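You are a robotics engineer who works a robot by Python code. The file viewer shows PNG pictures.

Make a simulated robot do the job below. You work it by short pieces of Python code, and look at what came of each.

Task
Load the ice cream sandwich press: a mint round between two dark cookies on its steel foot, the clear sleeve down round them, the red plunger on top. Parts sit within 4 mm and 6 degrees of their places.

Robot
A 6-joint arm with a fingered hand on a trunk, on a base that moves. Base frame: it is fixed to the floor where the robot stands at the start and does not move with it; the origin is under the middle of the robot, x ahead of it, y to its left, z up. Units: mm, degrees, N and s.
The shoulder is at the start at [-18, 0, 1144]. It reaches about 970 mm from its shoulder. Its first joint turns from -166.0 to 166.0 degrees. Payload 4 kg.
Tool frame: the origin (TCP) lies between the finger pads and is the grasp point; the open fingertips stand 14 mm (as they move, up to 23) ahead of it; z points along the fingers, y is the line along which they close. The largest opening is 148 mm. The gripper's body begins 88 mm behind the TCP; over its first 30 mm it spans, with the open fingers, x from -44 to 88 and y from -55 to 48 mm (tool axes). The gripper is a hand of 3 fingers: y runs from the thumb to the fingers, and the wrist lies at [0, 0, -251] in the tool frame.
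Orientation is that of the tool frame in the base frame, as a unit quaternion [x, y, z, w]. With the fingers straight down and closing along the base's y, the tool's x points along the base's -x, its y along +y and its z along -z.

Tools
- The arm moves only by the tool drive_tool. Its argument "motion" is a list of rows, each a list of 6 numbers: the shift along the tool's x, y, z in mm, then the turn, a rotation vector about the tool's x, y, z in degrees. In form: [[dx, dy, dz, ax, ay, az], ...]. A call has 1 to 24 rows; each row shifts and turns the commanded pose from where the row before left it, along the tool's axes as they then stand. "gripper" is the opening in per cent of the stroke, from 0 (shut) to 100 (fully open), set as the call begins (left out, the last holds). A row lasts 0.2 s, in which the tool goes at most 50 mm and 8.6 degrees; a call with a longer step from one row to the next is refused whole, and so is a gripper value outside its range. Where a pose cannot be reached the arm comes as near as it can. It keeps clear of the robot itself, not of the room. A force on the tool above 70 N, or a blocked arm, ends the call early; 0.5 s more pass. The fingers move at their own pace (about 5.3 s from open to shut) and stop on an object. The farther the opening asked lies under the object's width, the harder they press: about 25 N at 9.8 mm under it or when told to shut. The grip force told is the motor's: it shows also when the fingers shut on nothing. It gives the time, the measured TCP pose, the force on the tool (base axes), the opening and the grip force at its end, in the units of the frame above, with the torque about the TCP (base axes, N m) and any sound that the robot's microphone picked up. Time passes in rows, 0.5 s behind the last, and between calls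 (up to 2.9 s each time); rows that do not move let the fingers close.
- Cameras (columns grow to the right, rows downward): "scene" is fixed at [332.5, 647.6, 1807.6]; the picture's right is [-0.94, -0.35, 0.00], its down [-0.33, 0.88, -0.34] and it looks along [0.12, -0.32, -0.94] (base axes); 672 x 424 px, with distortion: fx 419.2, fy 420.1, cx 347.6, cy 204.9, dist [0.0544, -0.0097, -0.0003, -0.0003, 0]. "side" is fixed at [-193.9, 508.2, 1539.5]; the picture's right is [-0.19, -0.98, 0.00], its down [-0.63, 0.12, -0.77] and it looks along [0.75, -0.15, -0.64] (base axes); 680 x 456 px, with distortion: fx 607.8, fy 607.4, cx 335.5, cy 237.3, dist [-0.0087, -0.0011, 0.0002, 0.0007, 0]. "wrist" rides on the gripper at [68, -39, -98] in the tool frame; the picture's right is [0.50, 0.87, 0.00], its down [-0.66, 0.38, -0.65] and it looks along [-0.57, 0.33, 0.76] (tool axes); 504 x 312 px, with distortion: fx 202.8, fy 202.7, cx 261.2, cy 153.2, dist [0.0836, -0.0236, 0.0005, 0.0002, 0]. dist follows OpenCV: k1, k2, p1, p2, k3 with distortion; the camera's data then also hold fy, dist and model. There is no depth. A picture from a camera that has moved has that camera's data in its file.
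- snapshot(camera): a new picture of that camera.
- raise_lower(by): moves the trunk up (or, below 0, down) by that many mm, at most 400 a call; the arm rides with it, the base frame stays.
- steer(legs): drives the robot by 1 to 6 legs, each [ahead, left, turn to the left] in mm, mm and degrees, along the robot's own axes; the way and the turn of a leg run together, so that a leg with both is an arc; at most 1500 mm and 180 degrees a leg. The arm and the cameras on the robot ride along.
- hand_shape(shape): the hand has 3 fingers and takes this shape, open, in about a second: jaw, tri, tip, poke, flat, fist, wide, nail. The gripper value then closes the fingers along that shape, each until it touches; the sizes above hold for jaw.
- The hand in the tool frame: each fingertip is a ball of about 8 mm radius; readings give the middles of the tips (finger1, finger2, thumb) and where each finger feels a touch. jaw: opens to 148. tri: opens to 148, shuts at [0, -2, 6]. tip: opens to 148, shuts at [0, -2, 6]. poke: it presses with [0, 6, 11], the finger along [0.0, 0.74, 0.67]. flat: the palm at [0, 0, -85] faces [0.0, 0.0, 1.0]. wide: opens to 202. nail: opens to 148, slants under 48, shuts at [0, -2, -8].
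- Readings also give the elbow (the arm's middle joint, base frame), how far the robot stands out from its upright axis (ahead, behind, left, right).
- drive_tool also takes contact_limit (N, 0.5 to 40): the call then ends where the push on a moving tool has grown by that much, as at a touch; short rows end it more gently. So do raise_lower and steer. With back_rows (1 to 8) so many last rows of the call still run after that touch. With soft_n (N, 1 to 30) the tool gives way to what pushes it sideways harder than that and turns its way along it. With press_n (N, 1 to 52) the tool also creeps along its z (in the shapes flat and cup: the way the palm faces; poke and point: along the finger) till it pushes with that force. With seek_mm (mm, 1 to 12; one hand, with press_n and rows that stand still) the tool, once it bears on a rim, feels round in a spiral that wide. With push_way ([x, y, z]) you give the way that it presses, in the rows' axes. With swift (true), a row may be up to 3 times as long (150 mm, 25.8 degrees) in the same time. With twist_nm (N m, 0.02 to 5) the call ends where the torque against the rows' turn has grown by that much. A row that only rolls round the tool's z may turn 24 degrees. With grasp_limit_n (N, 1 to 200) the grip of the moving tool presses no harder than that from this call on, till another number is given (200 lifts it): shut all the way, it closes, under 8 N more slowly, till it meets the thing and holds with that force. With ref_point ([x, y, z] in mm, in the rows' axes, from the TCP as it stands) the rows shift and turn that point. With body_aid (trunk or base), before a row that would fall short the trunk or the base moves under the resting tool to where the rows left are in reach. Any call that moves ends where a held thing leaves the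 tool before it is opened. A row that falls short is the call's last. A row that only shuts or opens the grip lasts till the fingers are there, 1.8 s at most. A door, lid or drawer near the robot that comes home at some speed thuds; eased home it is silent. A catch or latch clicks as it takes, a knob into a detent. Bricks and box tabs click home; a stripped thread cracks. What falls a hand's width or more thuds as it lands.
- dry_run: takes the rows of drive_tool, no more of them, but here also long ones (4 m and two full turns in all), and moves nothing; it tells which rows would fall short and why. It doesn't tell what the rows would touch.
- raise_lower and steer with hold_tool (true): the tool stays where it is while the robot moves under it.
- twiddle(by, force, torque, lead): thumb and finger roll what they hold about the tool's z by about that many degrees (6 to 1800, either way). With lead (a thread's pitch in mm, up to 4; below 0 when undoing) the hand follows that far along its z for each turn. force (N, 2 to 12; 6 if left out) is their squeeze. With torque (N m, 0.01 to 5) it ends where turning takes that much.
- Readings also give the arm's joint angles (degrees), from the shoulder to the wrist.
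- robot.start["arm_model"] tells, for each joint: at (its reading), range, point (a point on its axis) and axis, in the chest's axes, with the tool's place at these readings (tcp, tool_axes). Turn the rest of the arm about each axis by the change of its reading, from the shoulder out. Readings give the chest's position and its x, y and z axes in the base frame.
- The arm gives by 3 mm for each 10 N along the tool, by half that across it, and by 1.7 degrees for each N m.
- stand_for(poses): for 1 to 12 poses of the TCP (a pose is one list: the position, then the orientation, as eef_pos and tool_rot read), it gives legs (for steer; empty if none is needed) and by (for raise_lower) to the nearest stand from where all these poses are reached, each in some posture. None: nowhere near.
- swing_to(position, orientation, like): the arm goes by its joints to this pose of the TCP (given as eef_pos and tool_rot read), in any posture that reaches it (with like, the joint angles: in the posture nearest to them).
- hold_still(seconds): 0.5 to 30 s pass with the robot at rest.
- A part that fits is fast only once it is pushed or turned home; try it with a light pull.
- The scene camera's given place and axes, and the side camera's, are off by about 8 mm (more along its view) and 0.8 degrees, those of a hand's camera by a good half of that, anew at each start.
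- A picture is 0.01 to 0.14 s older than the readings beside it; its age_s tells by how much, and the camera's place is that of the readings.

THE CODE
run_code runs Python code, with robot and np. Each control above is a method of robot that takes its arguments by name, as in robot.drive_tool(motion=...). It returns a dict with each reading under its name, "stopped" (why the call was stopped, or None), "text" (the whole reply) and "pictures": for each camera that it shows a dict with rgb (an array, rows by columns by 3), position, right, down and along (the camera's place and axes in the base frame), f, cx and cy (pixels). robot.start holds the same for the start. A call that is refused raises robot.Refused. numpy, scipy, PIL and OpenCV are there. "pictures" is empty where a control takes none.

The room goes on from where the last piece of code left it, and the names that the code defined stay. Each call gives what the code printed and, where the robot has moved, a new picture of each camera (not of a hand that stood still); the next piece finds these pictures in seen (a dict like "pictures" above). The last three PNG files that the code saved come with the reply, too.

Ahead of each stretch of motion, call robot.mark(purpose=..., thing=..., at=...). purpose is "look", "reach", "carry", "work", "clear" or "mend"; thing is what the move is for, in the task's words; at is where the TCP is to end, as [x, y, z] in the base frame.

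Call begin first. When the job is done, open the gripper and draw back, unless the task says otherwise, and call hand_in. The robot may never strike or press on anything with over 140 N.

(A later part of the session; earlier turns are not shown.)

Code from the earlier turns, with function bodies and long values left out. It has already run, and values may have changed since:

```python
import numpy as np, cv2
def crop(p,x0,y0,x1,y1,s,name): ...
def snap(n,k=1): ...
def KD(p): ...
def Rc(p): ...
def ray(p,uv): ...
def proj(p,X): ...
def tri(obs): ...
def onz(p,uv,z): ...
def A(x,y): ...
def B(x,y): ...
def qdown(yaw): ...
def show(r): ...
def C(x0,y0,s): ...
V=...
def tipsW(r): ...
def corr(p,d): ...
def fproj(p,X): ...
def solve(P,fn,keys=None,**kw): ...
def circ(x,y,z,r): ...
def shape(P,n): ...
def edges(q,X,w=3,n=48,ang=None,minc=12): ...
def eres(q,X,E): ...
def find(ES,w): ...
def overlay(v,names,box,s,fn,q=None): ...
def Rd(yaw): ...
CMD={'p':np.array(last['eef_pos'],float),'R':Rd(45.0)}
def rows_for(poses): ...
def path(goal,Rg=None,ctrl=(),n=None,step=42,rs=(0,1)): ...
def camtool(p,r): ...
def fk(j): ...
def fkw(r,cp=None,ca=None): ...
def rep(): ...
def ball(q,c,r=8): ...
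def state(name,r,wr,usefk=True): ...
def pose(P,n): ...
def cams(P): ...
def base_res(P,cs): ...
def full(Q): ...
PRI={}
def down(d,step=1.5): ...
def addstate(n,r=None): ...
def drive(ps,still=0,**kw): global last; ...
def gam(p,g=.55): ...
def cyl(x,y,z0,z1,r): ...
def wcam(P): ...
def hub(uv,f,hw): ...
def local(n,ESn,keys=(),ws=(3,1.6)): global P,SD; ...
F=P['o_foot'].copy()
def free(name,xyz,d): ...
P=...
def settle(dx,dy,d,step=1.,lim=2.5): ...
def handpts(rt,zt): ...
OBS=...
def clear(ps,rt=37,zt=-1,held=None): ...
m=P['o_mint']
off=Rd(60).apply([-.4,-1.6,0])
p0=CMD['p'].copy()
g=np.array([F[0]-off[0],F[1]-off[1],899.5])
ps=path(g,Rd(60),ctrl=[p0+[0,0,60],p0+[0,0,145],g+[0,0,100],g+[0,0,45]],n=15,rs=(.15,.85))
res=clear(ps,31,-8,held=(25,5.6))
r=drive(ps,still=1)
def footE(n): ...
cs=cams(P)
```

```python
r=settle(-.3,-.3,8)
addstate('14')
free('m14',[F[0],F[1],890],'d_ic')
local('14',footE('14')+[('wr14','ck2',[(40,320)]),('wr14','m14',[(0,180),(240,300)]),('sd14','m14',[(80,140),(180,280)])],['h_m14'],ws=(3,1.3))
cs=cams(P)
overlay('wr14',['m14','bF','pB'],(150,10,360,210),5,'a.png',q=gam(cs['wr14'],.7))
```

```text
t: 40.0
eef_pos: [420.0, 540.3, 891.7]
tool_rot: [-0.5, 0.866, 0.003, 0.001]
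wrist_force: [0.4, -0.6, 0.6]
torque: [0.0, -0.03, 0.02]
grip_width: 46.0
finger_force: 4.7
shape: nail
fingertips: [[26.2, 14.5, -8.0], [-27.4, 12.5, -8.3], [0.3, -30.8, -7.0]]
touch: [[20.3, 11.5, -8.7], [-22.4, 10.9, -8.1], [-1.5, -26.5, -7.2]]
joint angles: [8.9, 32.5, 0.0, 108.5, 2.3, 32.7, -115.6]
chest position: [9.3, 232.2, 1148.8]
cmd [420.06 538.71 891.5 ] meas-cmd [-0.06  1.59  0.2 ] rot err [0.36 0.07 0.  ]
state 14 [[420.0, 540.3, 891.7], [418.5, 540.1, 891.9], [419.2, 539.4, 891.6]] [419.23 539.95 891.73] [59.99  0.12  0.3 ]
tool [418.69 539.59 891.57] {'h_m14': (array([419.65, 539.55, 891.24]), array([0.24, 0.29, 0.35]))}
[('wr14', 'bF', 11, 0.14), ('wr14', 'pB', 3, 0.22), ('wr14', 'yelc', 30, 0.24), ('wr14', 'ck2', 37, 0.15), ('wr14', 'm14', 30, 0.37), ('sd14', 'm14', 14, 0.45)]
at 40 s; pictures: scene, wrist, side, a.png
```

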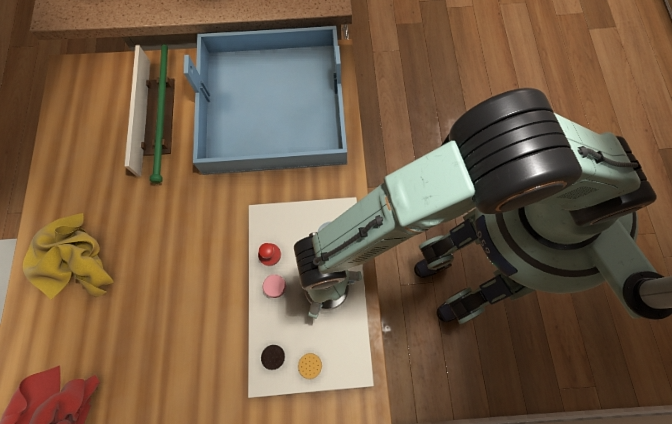

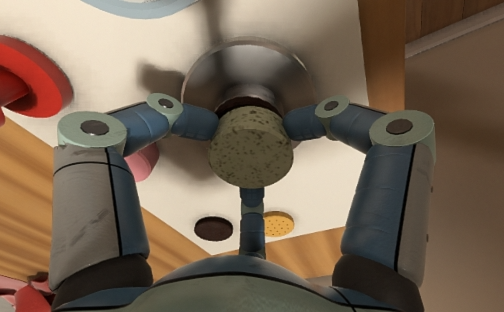

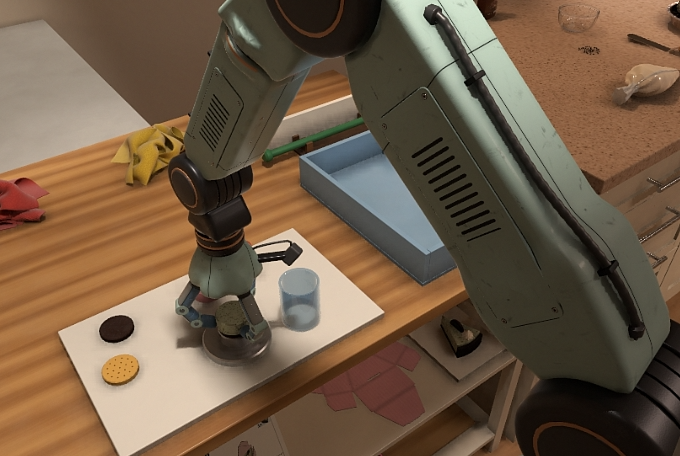

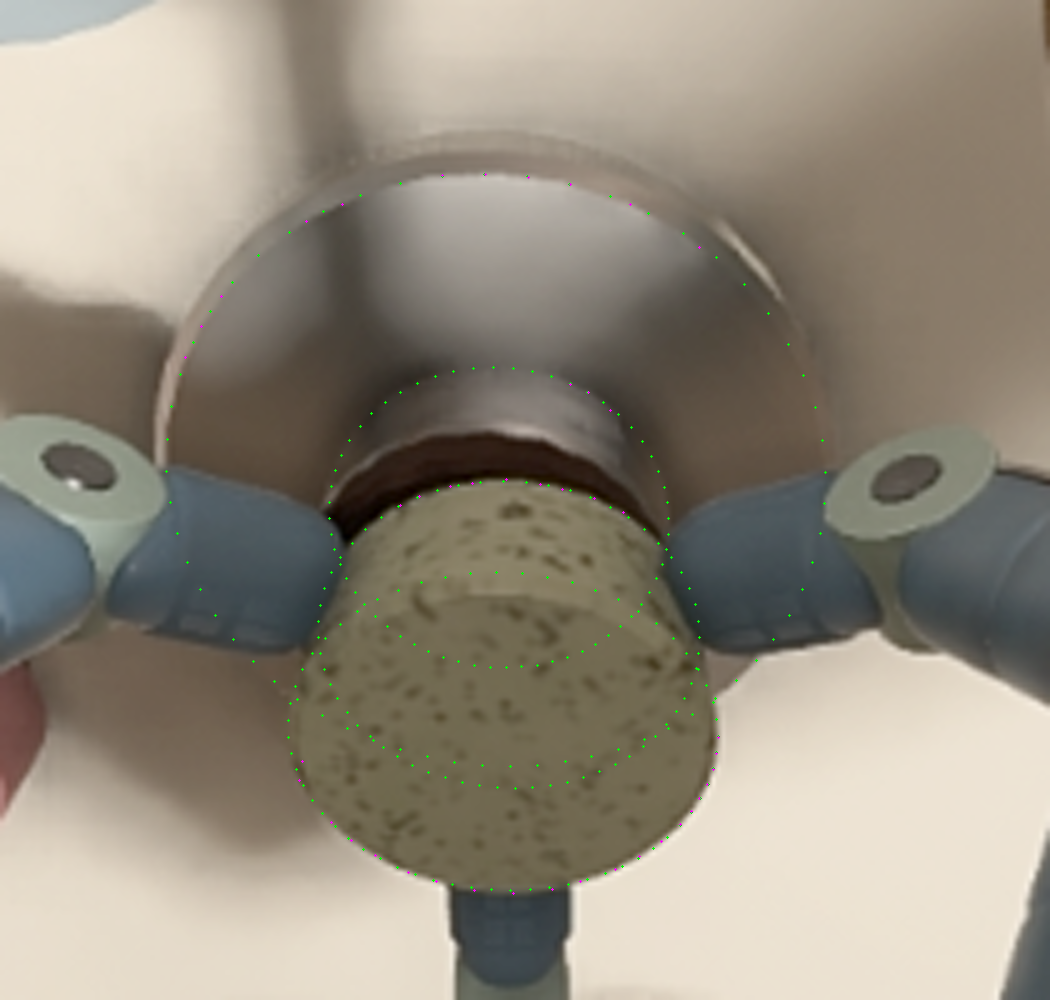

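```python
p0=CMD['p'].copy()
robot.mark(purpose="carry",thing="mint round",at=[p0[0]+1.7,p0[1]-.4,p0[2]+1.2])
r=drive([(p0+[0,0,1.2],CMD['R']),(p0+[1.7,-.4,1.2],CMD['R'])],still=2)
addstate('15')
free('m15',[F[0],F[1],892],'d_ic'); free('k15',P['h_k10'],'d_ck')
PRI['k15']=lambda Q:(Q['h_k15'][2]-882.1)/.1
local('15',footE('15')+[('wr15','ck2',[(40,320)]),('wr15','m15',[(0,180),(240,300)]),('sd15','m15',[(80,140),(190,270)]),('wr15','k15',[(220,315)]),('sd15','k15',[(60,150)])],['h_m15','h_k15'],ws=(3,1.3))
cs=cams(P)
overlay('wr15',['m15','k15','bF','pB'],(150,10,360,210),5,'a.png',q=gam(cs['wr15'],.7))
overlay('sd15',['m15','k15'],(180,280,290,375),10,'b.png',q=gam(cs['sd15'],.7))
```

```text
t: 41.0
eef_pos: [421.5, 538.9, 893.4]
tool_rot: [-0.5, 0.866, 0.002, 0.0]
wrist_force: [0.5, -0.1, -1.0]
mean force: [0.17, 0.17, -0.43]
torque: [0.01, 0.04, 0.01]
grip_width: 46.0
finger_force: 4.7
shape: nail
fingertips: [[26.2, 14.5, -8.0], [-27.4, 12.5, -8.3], [0.3, -30.8, -7.0]]
touch: [[20.6, 11.3, -8.2], [-22.1, 10.2, -7.8], [-1.3, -26.7, -6.7]]
joint angles: [9.2, 32.5, 0.0, 108.0, 2.4, 33.2, -116.0]
chest position: [9.3, 232.2, 1148.8]
cmd [421.76 538.31 892.7 ] meas-cmd [-0.26  0.59  0.7 ] rot err [0.2  0.11 0.  ]
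state 15 [[421.5, 538.9, 893.4], [423.1, 538.8, 893.6], [422.5, 538.9, 893.5]] [422.36 538.89 893.52] [59.97  0.13  0.24]
tool [422.05 538.54 893.28] {'h_m15': (array([423.09, 538.32, 892.96]), array([0.23, 0.27, 0.33])), 'h_k15': (array([422.46, 537.96, 882.1 ]), array([0.3 , 0.21, 0.1 ]))}
[('wr15', 'bF', 12, 0.14), ('wr15', 'pB', 4, 0.13), ('wr15', 'yelc', 30, 0.17), ('wr15', 'ck2', 37, 0.11), ('wr15', 'm15', 31, 0.2), ('sd15', 'm15', 14, 0.12), ('wr15', 'k15', 13, 0.17), ('sd15', 'k15', 13, 0.18)]
at 41 s; pictures: scene, wrist, side, a.png, b.png
```

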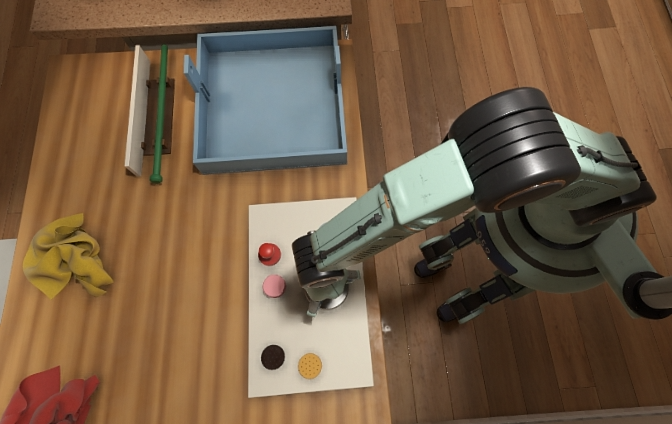

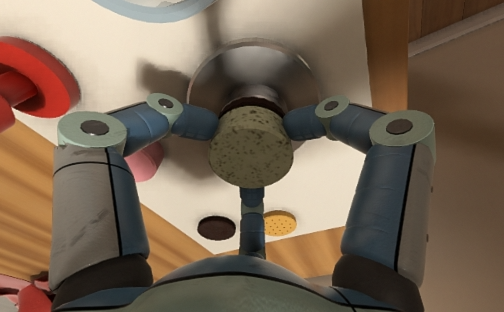

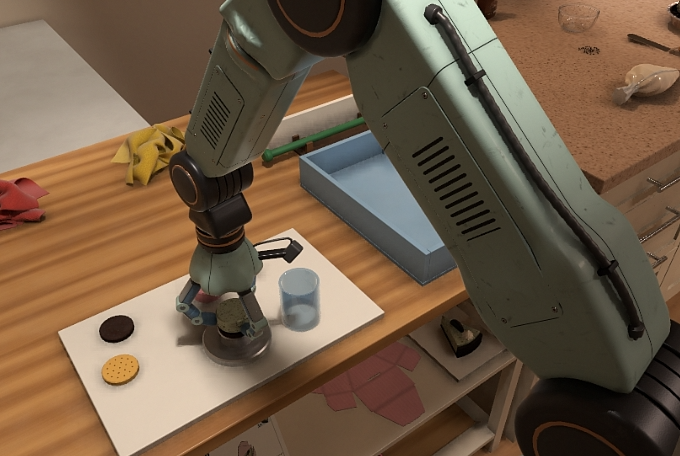

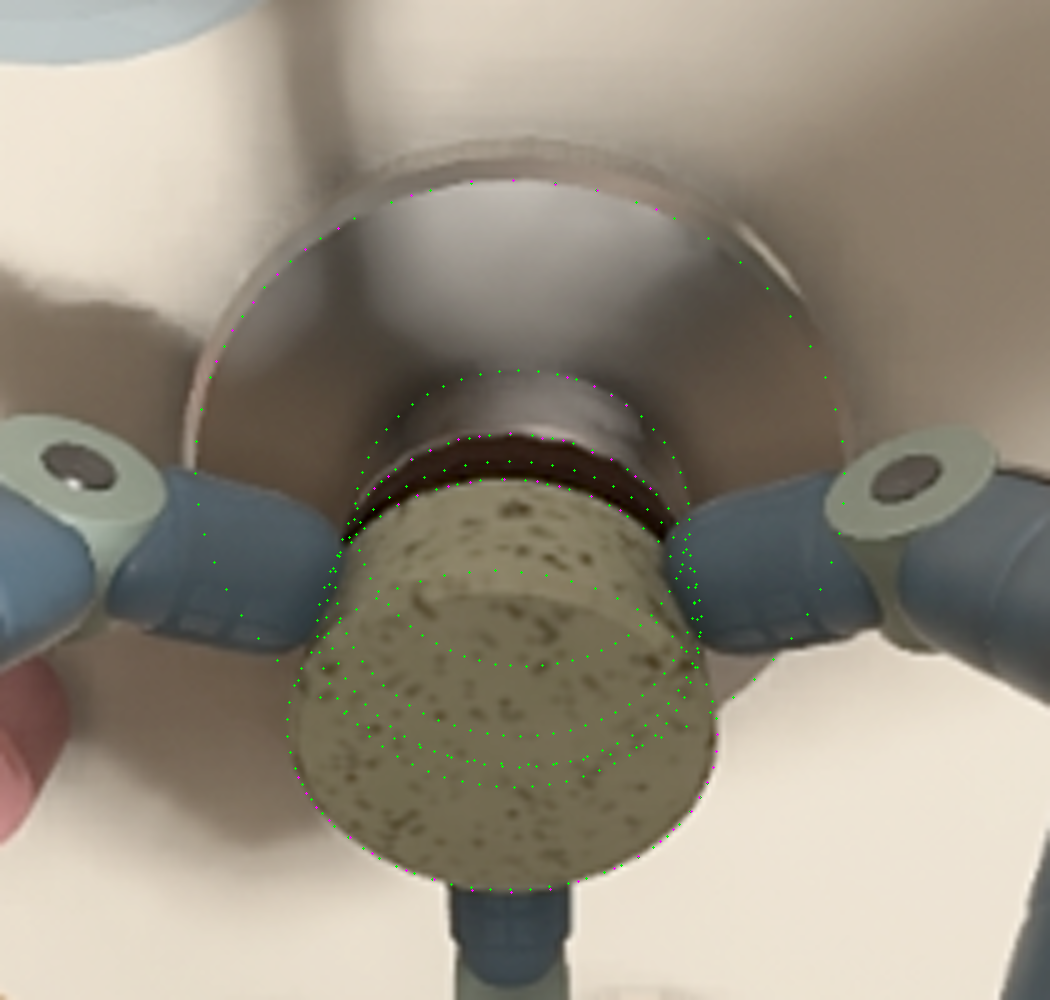

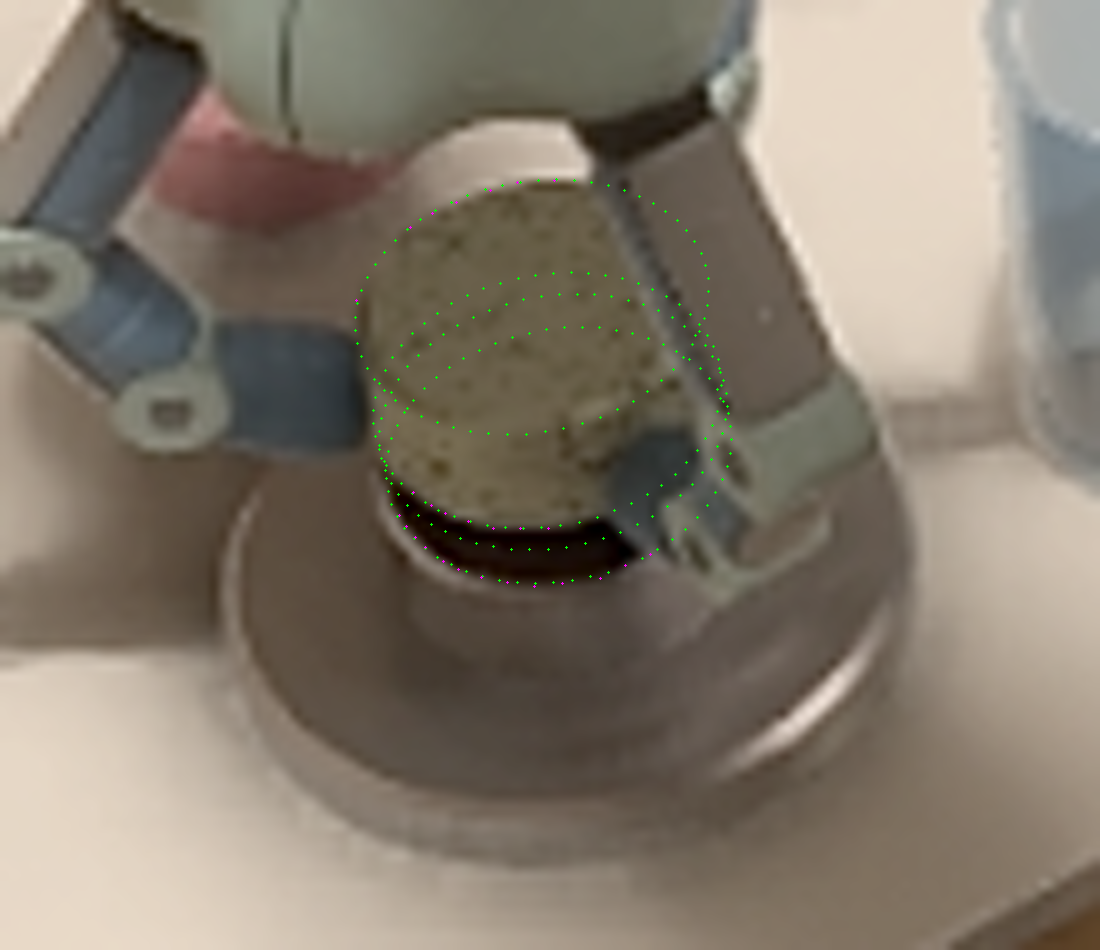

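```python
p0=CMD['p'].copy()
r=drive([(p0+[-.2,0,-1.5],CMD['R'])],still=1)
addstate('16')
free('m16',[F[0],F[1],891.2],'d_ic')
local('16',footE('16')+[('wr16','ck2',[(40,320)]),('wr16','m16',[(0,180),(240,300)]),('sd16','m16',[(80,140),(190,270)])],['h_m16'],ws=(3,1.3))
```

```text
t: 41.5
eef_pos: [421.7, 539.1, 891.2]
tool_rot: [-0.5, 0.866, 0.002, 0.0]
wrist_force: [0.9, 0.2, -0.2]
torque: [0.02, 0.0, -0.03]
grip_width: 46.0
finger_force: 5.9
shape: nail
fingertips: [[26.2, 14.5, -8.0], [-27.4, 12.5, -8.3], [0.3, -30.8, -7.0]]
touch: [[20.9, 10.9, -9.0], [-21.6, 9.1, -8.2], [-1.0, -26.6, -6.9]]
joint angles: [9.2, 32.6, 0.0, 108.0, 2.4, 33.1, -116.0]
chest position: [9.4, 232.3, 1148.8]
cmd [421.56 538.31 891.2 ] meas-cmd [0.14 0.79 0.  ] rot err [0.2  0.11 0.  ]
state 16 [[421.7, 539.1, 891.2], [421.5, 540.2, 892.2], [422.5, 538.9, 892.7]] [421.9  539.39 892.02] [59.99  0.12  0.26]
tool [422.13 538.64 892.04] {'h_m16': (array([423.19, 538.39, 891.78]), array([0.24, 0.28, 0.33]))}
[('wr16', 'bF', 12, 0.13), ('wr16', 'pB', 3, 0.1), ('wr16', 'yelc', 30, 0.17), ('wr16', 'ck2', 37, 0.13), ('wr16', 'm16', 31, 0.19), ('sd16', 'm16', 13, 0.15)]
at 42 s; pictures: scene, wrist, side
```

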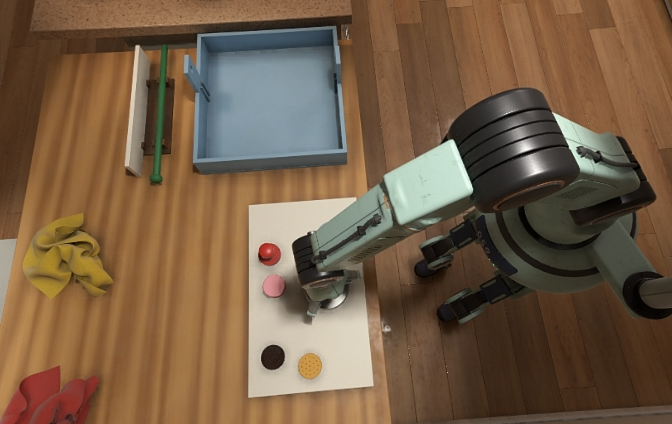

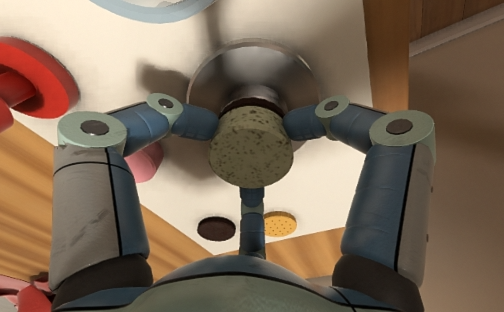

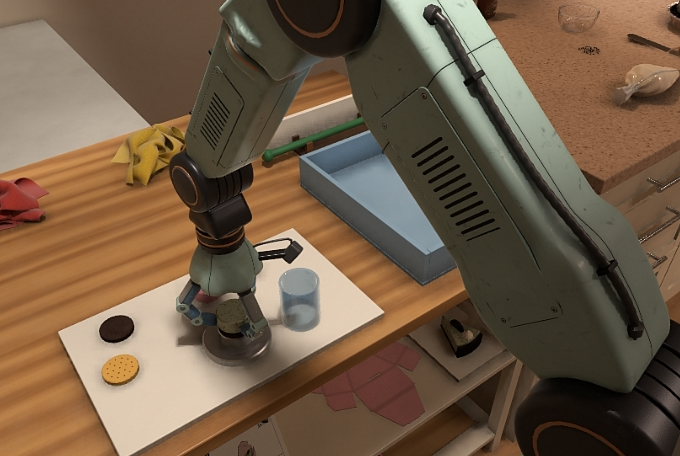

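```python
OBS['stack']=(*F,25.5,911)
c=P['o_ck2']; p0=CMD['p'].copy(); g=np.array([c[0],c[1],870])
ps=path(g,Rd(88),ctrl=[p0+[0,0,45],p0+[0,0,95],g+[0,0,110],g+[0,0,40]],n=12,rs=(.15,.85))
res=clear(ps,38.5,-1)
robot.mark(purpose="clear",thing="mint round",at=[float(x) for x in p0])
r=drive([],still=2,gripper=41.5)
assert r['grip_width']>56
robot.mark(purpose="reach",thing="dark cookie",at=[c[0],c[1],853])
r=drive(ps)
addstate('17'); V['sc17']=('scene',snap('scene',5))
free('m17',P['h_m16']-[0,0,.5],'d_ic')
local('17',[('wr17','ck2',None),('sd17','m17',None)],['h_m17'],ws=(3,1.5)); print(c)
cs=cams(P)
overlay('wr17',['ck2'],(130,40,380,240),4,'a.png',q=gam(cs['wr17'],.8))
overlay('sd17',['m17','k15','pB'],(180,280,290,375),10,'b.png',q=gam(cs['sd17'],.7))
```

```text
{'sleeve': np.float64(30.9), 'base': np.float64(22.8), 'stack': np.float64(2.9), 'yel': np.float64(30.4), 'ck2': np.float64(7.8)}
t: 42.9
eef_pos: [421.7, 539.1, 891.3]
tool_rot: [-0.5, 0.866, 0.002, 0.0]
wrist_force: [0.1, -0.2, -0.4]
mean force: [0.0, -0.09, -0.16]
torque: [-0.01, 0.03, -0.02]
grip_width: 62.1
finger_force: 0.0
shape: nail
fingertips: [[34.2, 18.9, 0.4], [-34.6, 18.5, 0.1], [0.3, -37.3, 0.3]]
joint angles: [9.2, 32.6, 0.0, 108.0, 2.4, 33.1, -116.0]
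chest position: [9.3, 232.2, 1148.8]
cmd [421.56 538.31 891.2 ] meas-cmd [0.14 0.79 0.1 ] rot err [0.2  0.11 0.  ]
t: 45.8
eef_pos: [475.3, 715.7, 870.2]
tool_rot: [-0.693, 0.721, -0.001, 0.002]
wrist_force: [-0.1, 0.5, -0.4]
torque: [0.0, -0.01, -0.02]
grip_width: 61.7
finger_force: 0.1
shape: nail
fingertips: [[34.2, 18.9, 0.4], [-34.6, 18.5, 0.1], [0.3, -37.3, 0.3]]
joint angles: [-0.9, 53.6, 0.0, 67.1, -0.2, 52.9, -131.6]
chest position: [9.4, 232.2, 1148.8]
cmd [476.02 713.68 870.  ] meas-cmd [-0.72  2.02  0.2 ] rot err [ 0.08 -0.24 -0.27]
state 17 [[475.3, 715.7, 870.2], [476.7, 715.6, 869.9], [476.3, 714.5, 870.3]] [476.1  715.26 870.15] [87.77 -0.11  0.01]
tool [476.3  715.02 870.06] {'h_m17': (array([423.62, 538.72, 890.83]), array([4.61, 0.31, 4.78]))}
[('wr17', 'ck2', 46, 0.22), ('sd17', 'm17', 40, 0.31)]
[476.02 713.68]
at 46 s; pictures: scene, wrist, side, a.png, b.png
```

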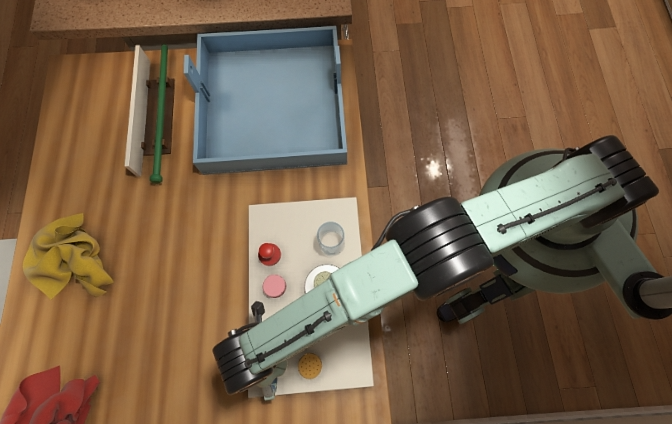

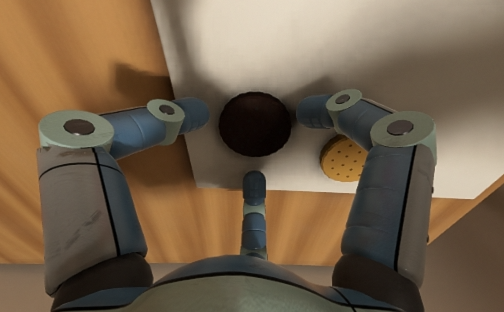

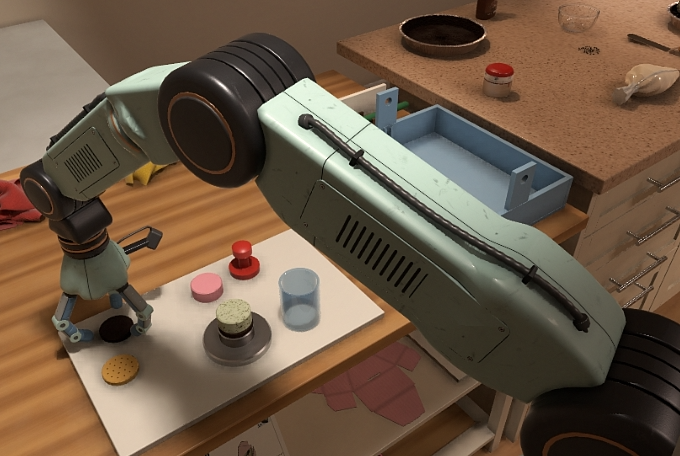

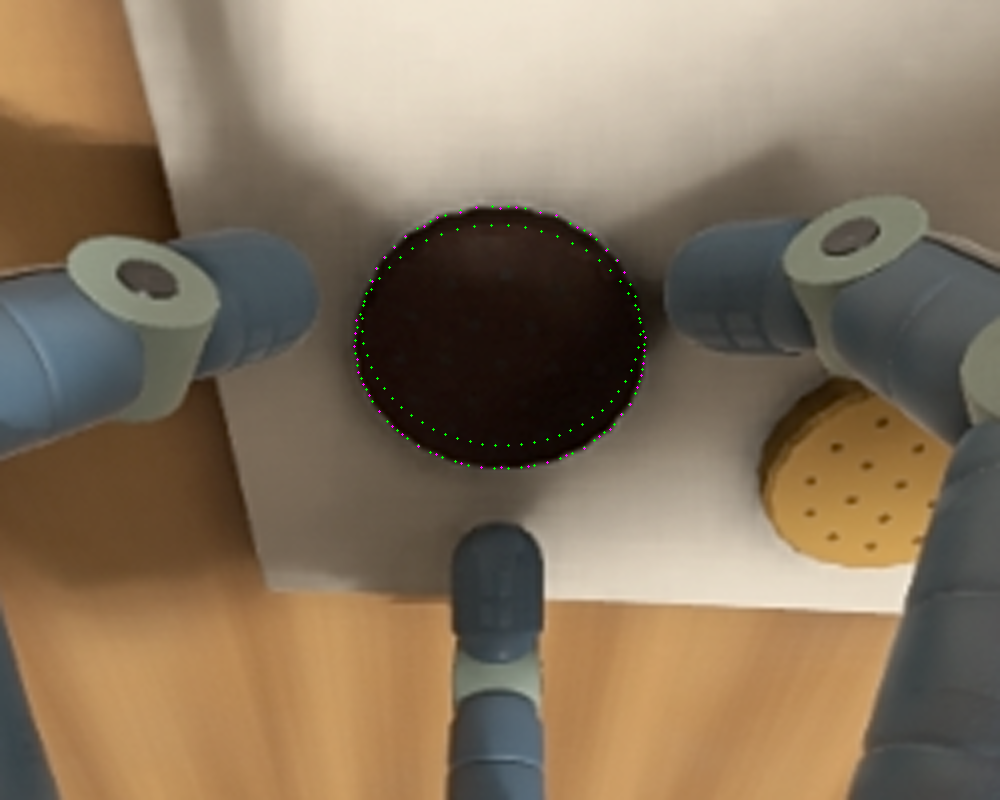

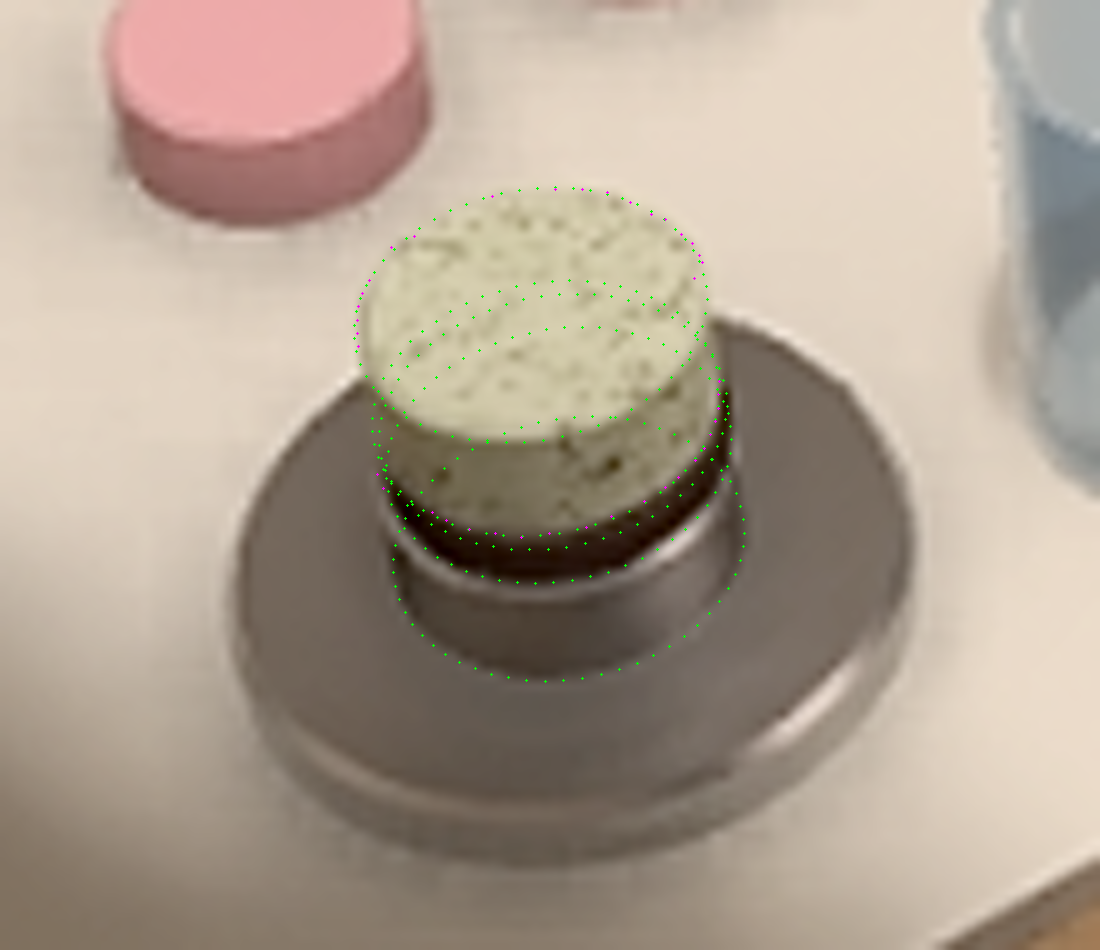

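```python
x,y=CMD['p'][:2]+[-.1,-.8]
r=drive([(np.array([x,y,z]),CMD['R']) for z in(866,861.5,858,855.8,853.9)],gripper=36.5,contact_limit=12)
assert not r['stopped']
t=r.get('touch'); print(t)
ok=t and all((q is None) or isinstance(q,str) or q[2]>1.5 for q in t) and r['eef_pos'][2]<857
if ok: r=drive([(np.array([x,y,852.2]),CMD['R'])],still=5,gripper=0,grasp_limit_n=5)
```

```text
t: 47.3
eef_pos: [475.3, 714.4, 855.9]
tool_rot: [-0.693, 0.721, -0.002, 0.002]
wrist_force: [0.2, 0.5, 3.2]
torque: [-0.04, 0.11, -0.02]
grip_width: 53.0
finger_force: 0.0
shape: nail
fingertips: [[28.5, 17.3, -5.1], [-29.9, 16.8, -4.7], [-0.2, -35.5, -4.8]]
touch: [[25.8, 16.2, 4.0], [-25.3, 16.2, 3.6], -]
joint angles: [-0.8, 54.8, 0.0, 67.3, -0.2, 51.4, -131.7]
chest position: [9.2, 232.1, 1148.8]
cmd [475.92 712.88 853.9 ] meas-cmd [-0.62  1.52  2.  ] rot err [-0.01 -0.32 -0.27]
[[25.8, 16.2, 4.0], [-25.3, 16.2, 3.6], None]
t: 48.6
eef_pos: [475.8, 713.1, 852.3]
tool_rot: [-0.693, 0.721, -0.001, 0.002]
wrist_force: [0.3, 0.6, -0.1]
mean force: [0.22, -0.13, 0.92]
torque: [-0.02, 0.01, 0.01]
grip_width: 46.9
finger_force: 5.0
shape: nail
fingertips: [[25.9, 15.2, -7.4], [-25.2, 14.7, -8.9], [0.1, -30.9, -8.1]]
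touch: [[20.9, 12.4, -7.0], [-22.3, 12.1, -8.1], [-1.8, -25.7, -8.8]]
joint angles: [-0.8, 55.1, 0.0, 67.2, -0.2, 51.2, -131.8]
chest position: [9.3, 232.2, 1148.8]
cmd [475.92 712.88 852.2 ] meas-cmd [-0.12  0.22  0.1 ] rot err [ 0.08 -0.24 -0.27]
at 49 s; pictures: scene, wrist, side
```

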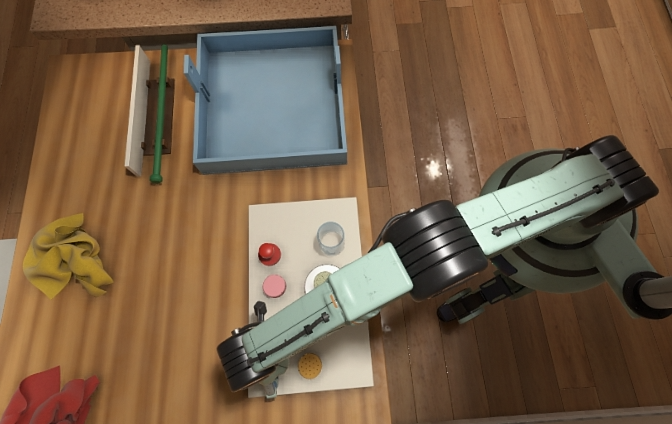

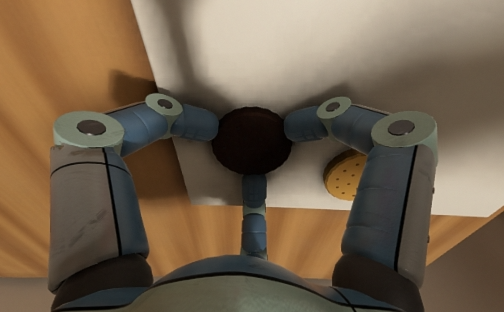

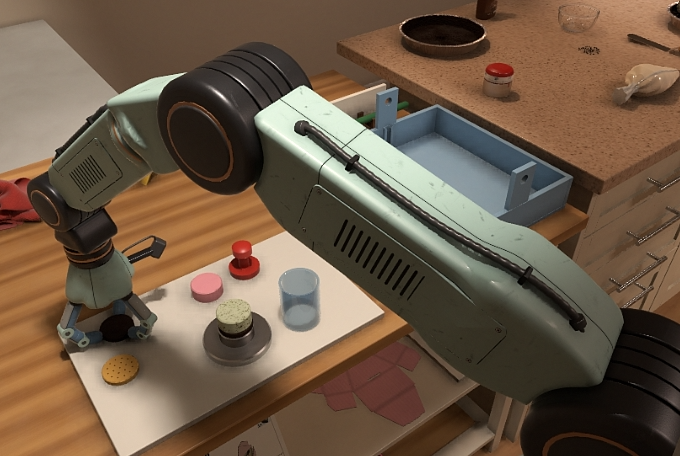

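```python
addstate('18')
p0=CMD['p'].copy(); g=np.array([F[0]-.4,F[1]-.4,914.3])
ps=path(g,Rd(60),ctrl=[p0+[0,0,45],p0+[0,0,100],g+[0,0,55],g+[0,0,25]],n=14,rs=(.15,.85))
del OBS['ck2']; res=clear(ps,31,-8,held=(25,0)); print(np.array([p for p,_ in ps]))
robot.mark(purpose="carry",thing="dark cookie",at=[g[0],g[1],911.5])
r=drive(ps,still=1)
addstate('19')
free('k19',[F[0],F[1],914],'d_ck'); free('m19',[423.2,538.4,891.2],'d_ic'); PRI['m19']=lambda Q:(Q['h_m19'][2]-891.2)/.1
local('19',footE('19')+[('wr19','k19',[(240,305),(0,75),(110,175)]),('sd19','k19',[(80,140),(210,280)])],['h_k19'],ws=(3,1.3))
cs=cams(P)
overlay('wr19',['k19','m19','bF','pB'],(150,10,360,210),5,'a.png',q=gam(cs['wr19'],.7))
overlay('sd19',['k19','m19'],(180,275,290,375),10,'b.png',q=gam(cs['sd19'],.7))
```

```text
state 18 [[475.8, 713.1, 852.3], [476.2, 713.1, 851.8], [476.6, 713.2, 853.0]] [476.21 713.12 852.37] [87.8  -0.16  0.07]
{'sleeve': np.float64(34.1), 'stack': np.float64(2.9), 'yel': np.float64(28.5)}
[[475.9  712.81 859.81]
 [475.63 711.94 871.69]
 [474.43 708.09 887.03]
 [471.48 698.6  903.56]
 [466.63 683.03 918.41]
 [460.42 663.07 930.2 ]
 [453.44 640.63 938.75]
 [446.19 617.32 944.18]
 [439.08 594.5  946.54]
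 [432.52 573.41 945.75]
 [426.93 555.44 941.39]
 [423.03 542.91 932.71]
 [421.66 538.5  921.9 ]
 [421.55 538.15 914.3 ]]
t: 52.0
eef_pos: [421.4, 540.3, 915.1]
tool_rot: [-0.501, 0.865, 0.0, -0.002]
wrist_force: [-0.1, 1.2, 0.3]
torque: [0.03, -0.03, -0.02]
grip_width: 46.9
finger_force: 5.1
shape: nail
fingertips: [[25.9, 15.2, -7.4], [-25.2, 14.7, -8.9], [-0.6, -31.8, -7.6]]
touch: [[20.7, 12.1, -6.9], [-21.5, 12.2, -7.5], [-1.5, -26.1, -7.7]]
joint angles: [9.0, 30.2, 0.0, 107.5, 1.8, 36.3, -115.5]
chest position: [9.3, 232.2, 1148.8]
cmd [421.55 538.15 914.3 ] meas-cmd [-0.15  2.15  0.8 ] rot err [-0.11  0.2   0.16]
state 19 [[421.4, 540.3, 915.1], [422.2, 539.5, 914.6], [422.2, 540.1, 915.0]] [421.94 539.96 914.9 ] [60.2   0.21 -0.08]
tool [421.93 539.97 915.11] {'h_k19': (array([422.91, 539.03, 915.42]), array([0.26, 0.33, 0.42]))}
[('wr19', 'bF', 13, 0.16), ('wr19', 'pB', 7, 0.25), ('wr19', 'yelc', 28, 0.14), ('wr19', 'k19', 29, 0.39), ('sd19', 'k19', 14, 0.53)]
at 52 s; pictures: scene, wrist, side, a.png, b.png
```

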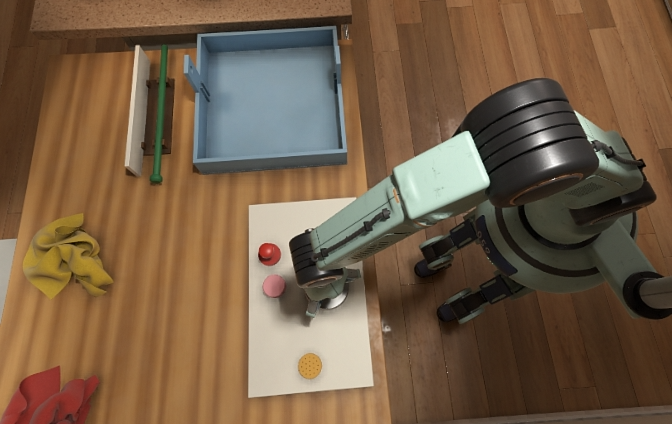

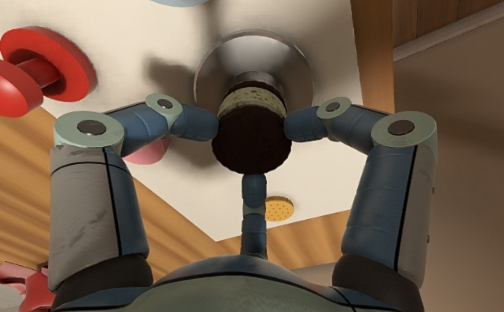

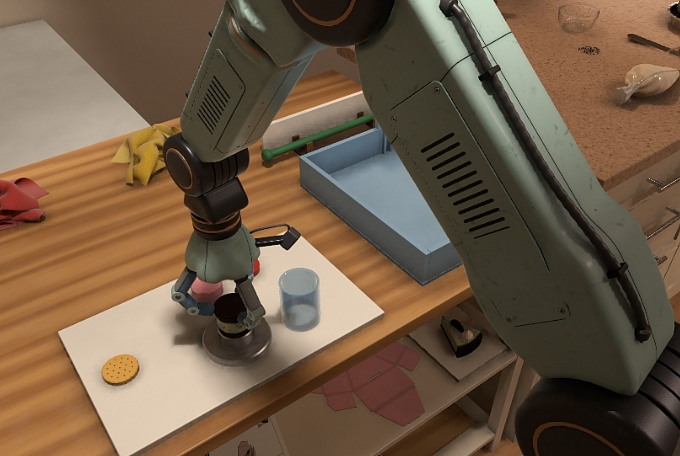

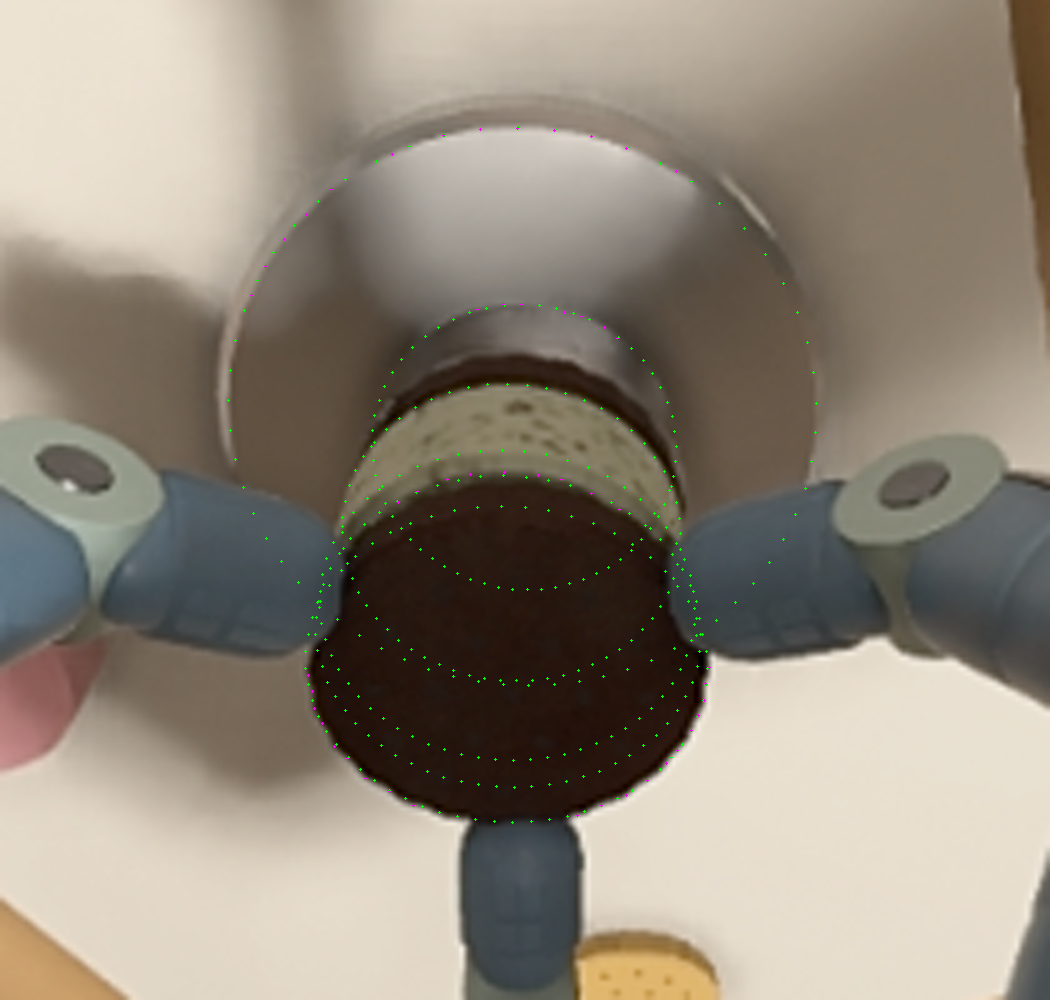

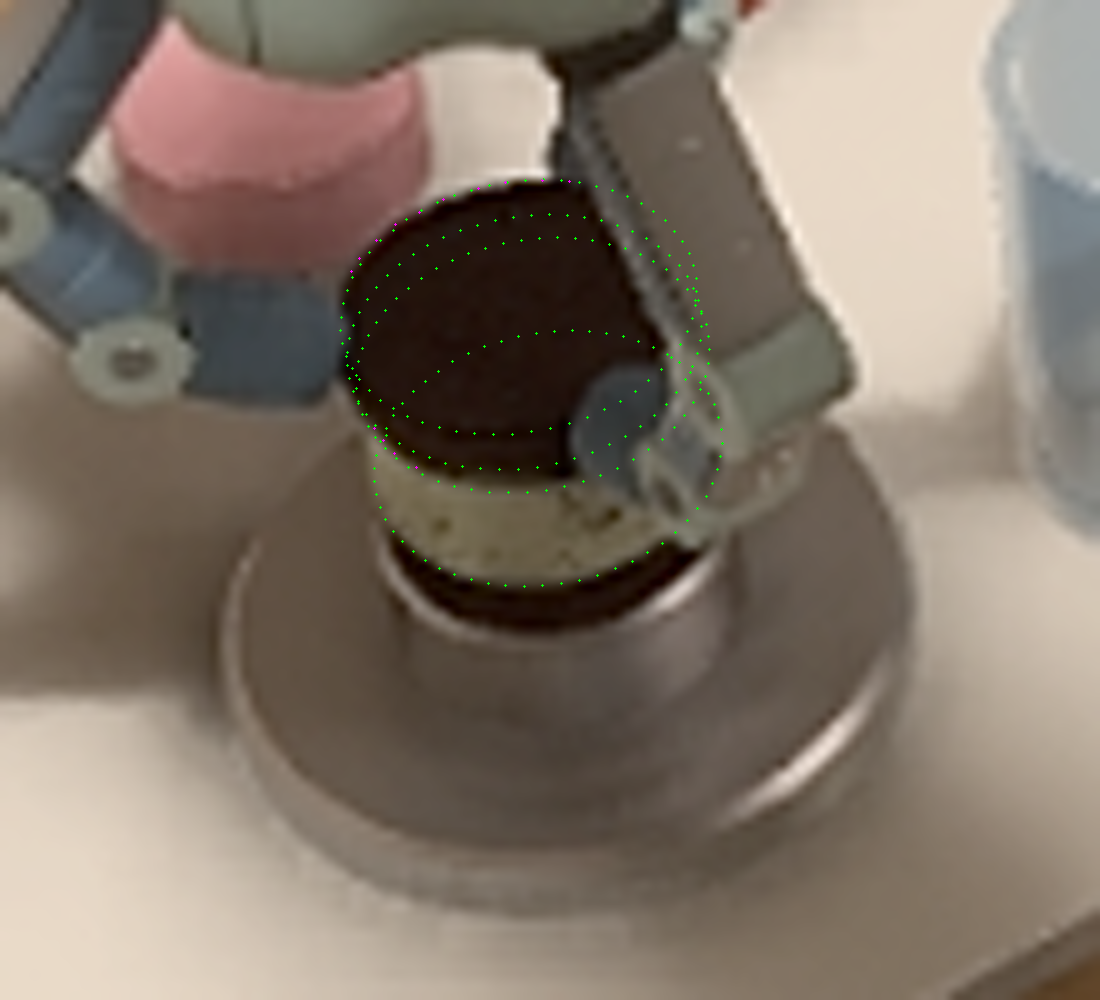

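```python
r=settle(0,0,3.2,lim=2)
addstate('20')
free('k20',[F[0],F[1],912],'d_ck')
local('20',footE('20')+[('wr20','k20',[(240,305),(0,75),(110,175)]),('sd20','k20',[(80,140),(210,280)]),('wr20','m19',[(230,310)])],['h_k20','h_m19'],ws=(2,1.3))
cs=cams(P)
overlay('wr20',['k20','m19','bF','pB'],(150,10,360,210),5,'a.png',q=gam(cs['wr20'],.7))
```

```text
t: 53.6
eef_pos: [421.5, 539.7, 912.3]
tool_rot: [-0.501, 0.865, 0.0, -0.002]
wrist_force: [-0.7, 0.3, 1.6]
torque: [0.01, 0.02, -0.01]
grip_width: 46.3
finger_force: 5.2
shape: nail
fingertips: [[25.9, 15.2, -7.4], [-27.1, 14.6, -7.0], [-0.3, -31.6, -6.9]]
touch: [[20.9, 11.9, -7.0], [-22.1, 10.7, -6.7], [-0.8, -26.2, -6.6]]
joint angles: [9.1, 30.3, 0.0, 107.7, 1.8, 36.0, -115.6]
chest position: [9.3, 232.2, 1148.8]
stopped in row 4: the force on the tool changed by as much as was asked; the commanded pose now lies on the row's line, as far along as the tool got
cmd [421.55 538.15 911.1 ] meas-cmd [-0.05  1.55  1.2 ] rot err [-0.11  0.2   0.16]
state 20 [[421.5, 539.7, 912.3], [420.0, 539.6, 912.9], [422.1, 538.8, 913.4]] [421.19 539.36 912.84] [60.2   0.22 -0.1 ]
tool [421.62 539.11 913.37] {'h_k20': (array([422.7 , 539.38, 912.78]), array([0.25, 0.28, 0.38])), 'h_m19': (array([422.97, 538.51, 891.2 ]), array([0.46, 0.23, 0.1 ]))}
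[('wr20', 'bF', 13, 0.12), ('wr20', 'pB', 6, 0.28), ('wr20', 'yelc', 29, 0.16), ('wr20', 'k20', 29, 0.2), ('sd20', 'k20', 18, 0.25), ('wr20', 'm19', 11, 0.09)]
at 54 s; pictures: scene, wrist, side, a.png
```

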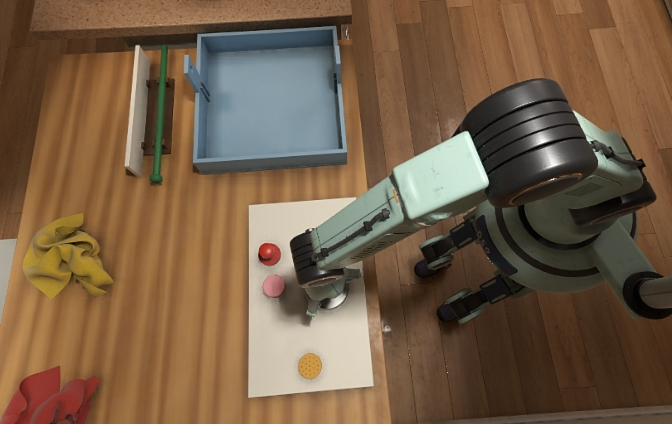

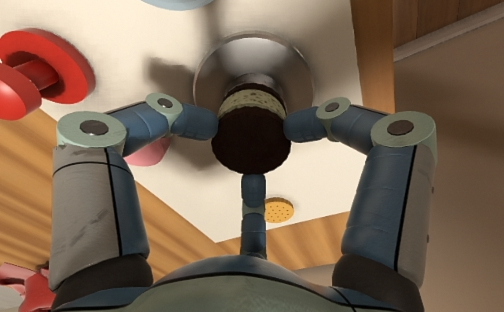

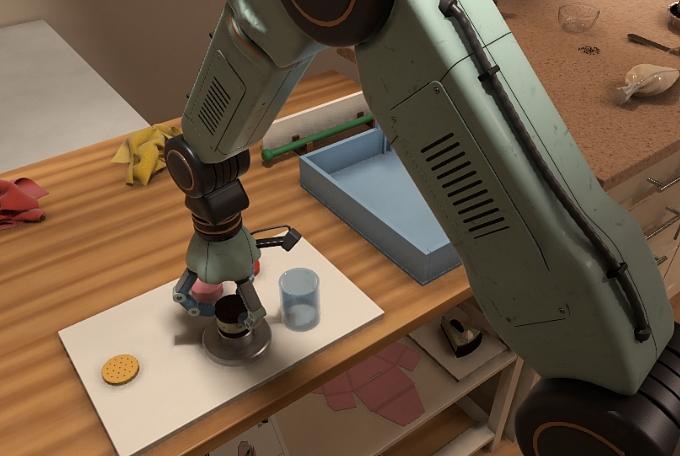

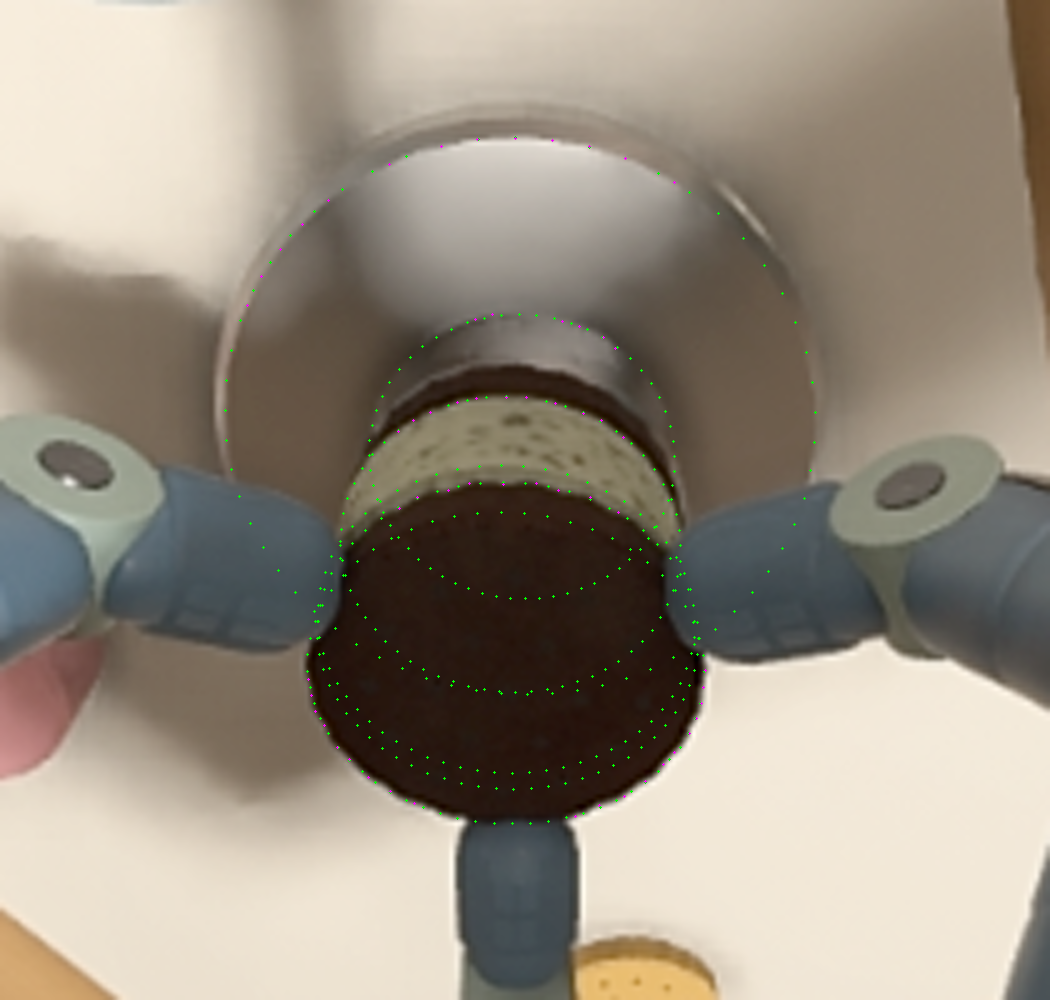

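```python
OBS['stack']=(*F,25.5,922)
CMD['p'][2]=913.
sl=P['o_slv']; p0=CMD['p'].copy(); g=np.array([sl[0],sl[1],952])
ps=path(g,Rd(40),ctrl=[p0+[0,0,35],p0+[0,0,65],g+[0,0,25]],n=13,rs=(.1,.9))
for rt in(82,65,45): res=clear(ps,rt,6)
robot.mark(purpose="clear",thing="dark cookie",at=[float(x) for x in p0])
r=robot.hand_shape(shape='jaw'); print(r['grip_width'],r['fingertips'],r['eef_pos'],r['stopped'])
assert r['grip_width']>100
robot.mark(purpose="reach",thing="clear sleeve",at=[sl[0],sl[1],900])
r=drive(ps,gripper=49)
addstate('21')
free('k21',P['h_k20'],'d_ck')
cs=cams(P)
overlay('wr21',['slv','k21','bF'],(100,20,400,250),5,'a.png',q=gam(cs['wr21'],1))
overlay('sd21',['k21','slv'],(190,250,340,375),8,'b.png',q=gam(cs['sd21'],.9))
```

```text
{'sleeve': np.float64(22.4), 'stack': np.float64(30.5)}
{'sleeve': np.float64(20.5), 'base': np.float64(38.1), 'stack': np.float64(27.9)}
{'sleeve': np.float64(13.0), 'base': np.float64(35.8), 'stack': np.float64(8.8)}
143.7 [[70.0, 39.5, 6.0], [-68.9, 39.9, 5.7], [-0.5, -82.0, 6.6]] [421.5, 539.7, 912.0] None
t: 57.6
eef_pos: [446.0, 440.2, 950.4]
tool_rot: [-0.343, 0.939, 0.002, -0.003]
wrist_force: [0.0, -0.2, 0.3]
torque: [0.01, 0.03, 0.01]
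grip_width: 72.2
finger_force: 0.0
shape: jaw
fingertips: [[38.0, 21.9, 5.1], [-37.2, 22.2, 6.0], [0.0, -44.0, 6.4]]
joint angles: [21.4, 23.4, 0.0, 113.0, 4.2, 38.0, -109.5]
chest position: [9.3, 232.2, 1148.8]
cmd [447.4  440.37 952.  ] meas-cmd [-1.4  -0.17 -1.6 ] rot err [0.1  0.4  0.13]
state 21 [[446.0, 440.2, 950.4], [445.1, 440.5, 951.0], [446.8, 440.5, 951.2]] [445.94 440.4  950.88] [40.11  0.36  0.14]
at 58 s; pictures: scene, wrist, side, a.png, b.png
```

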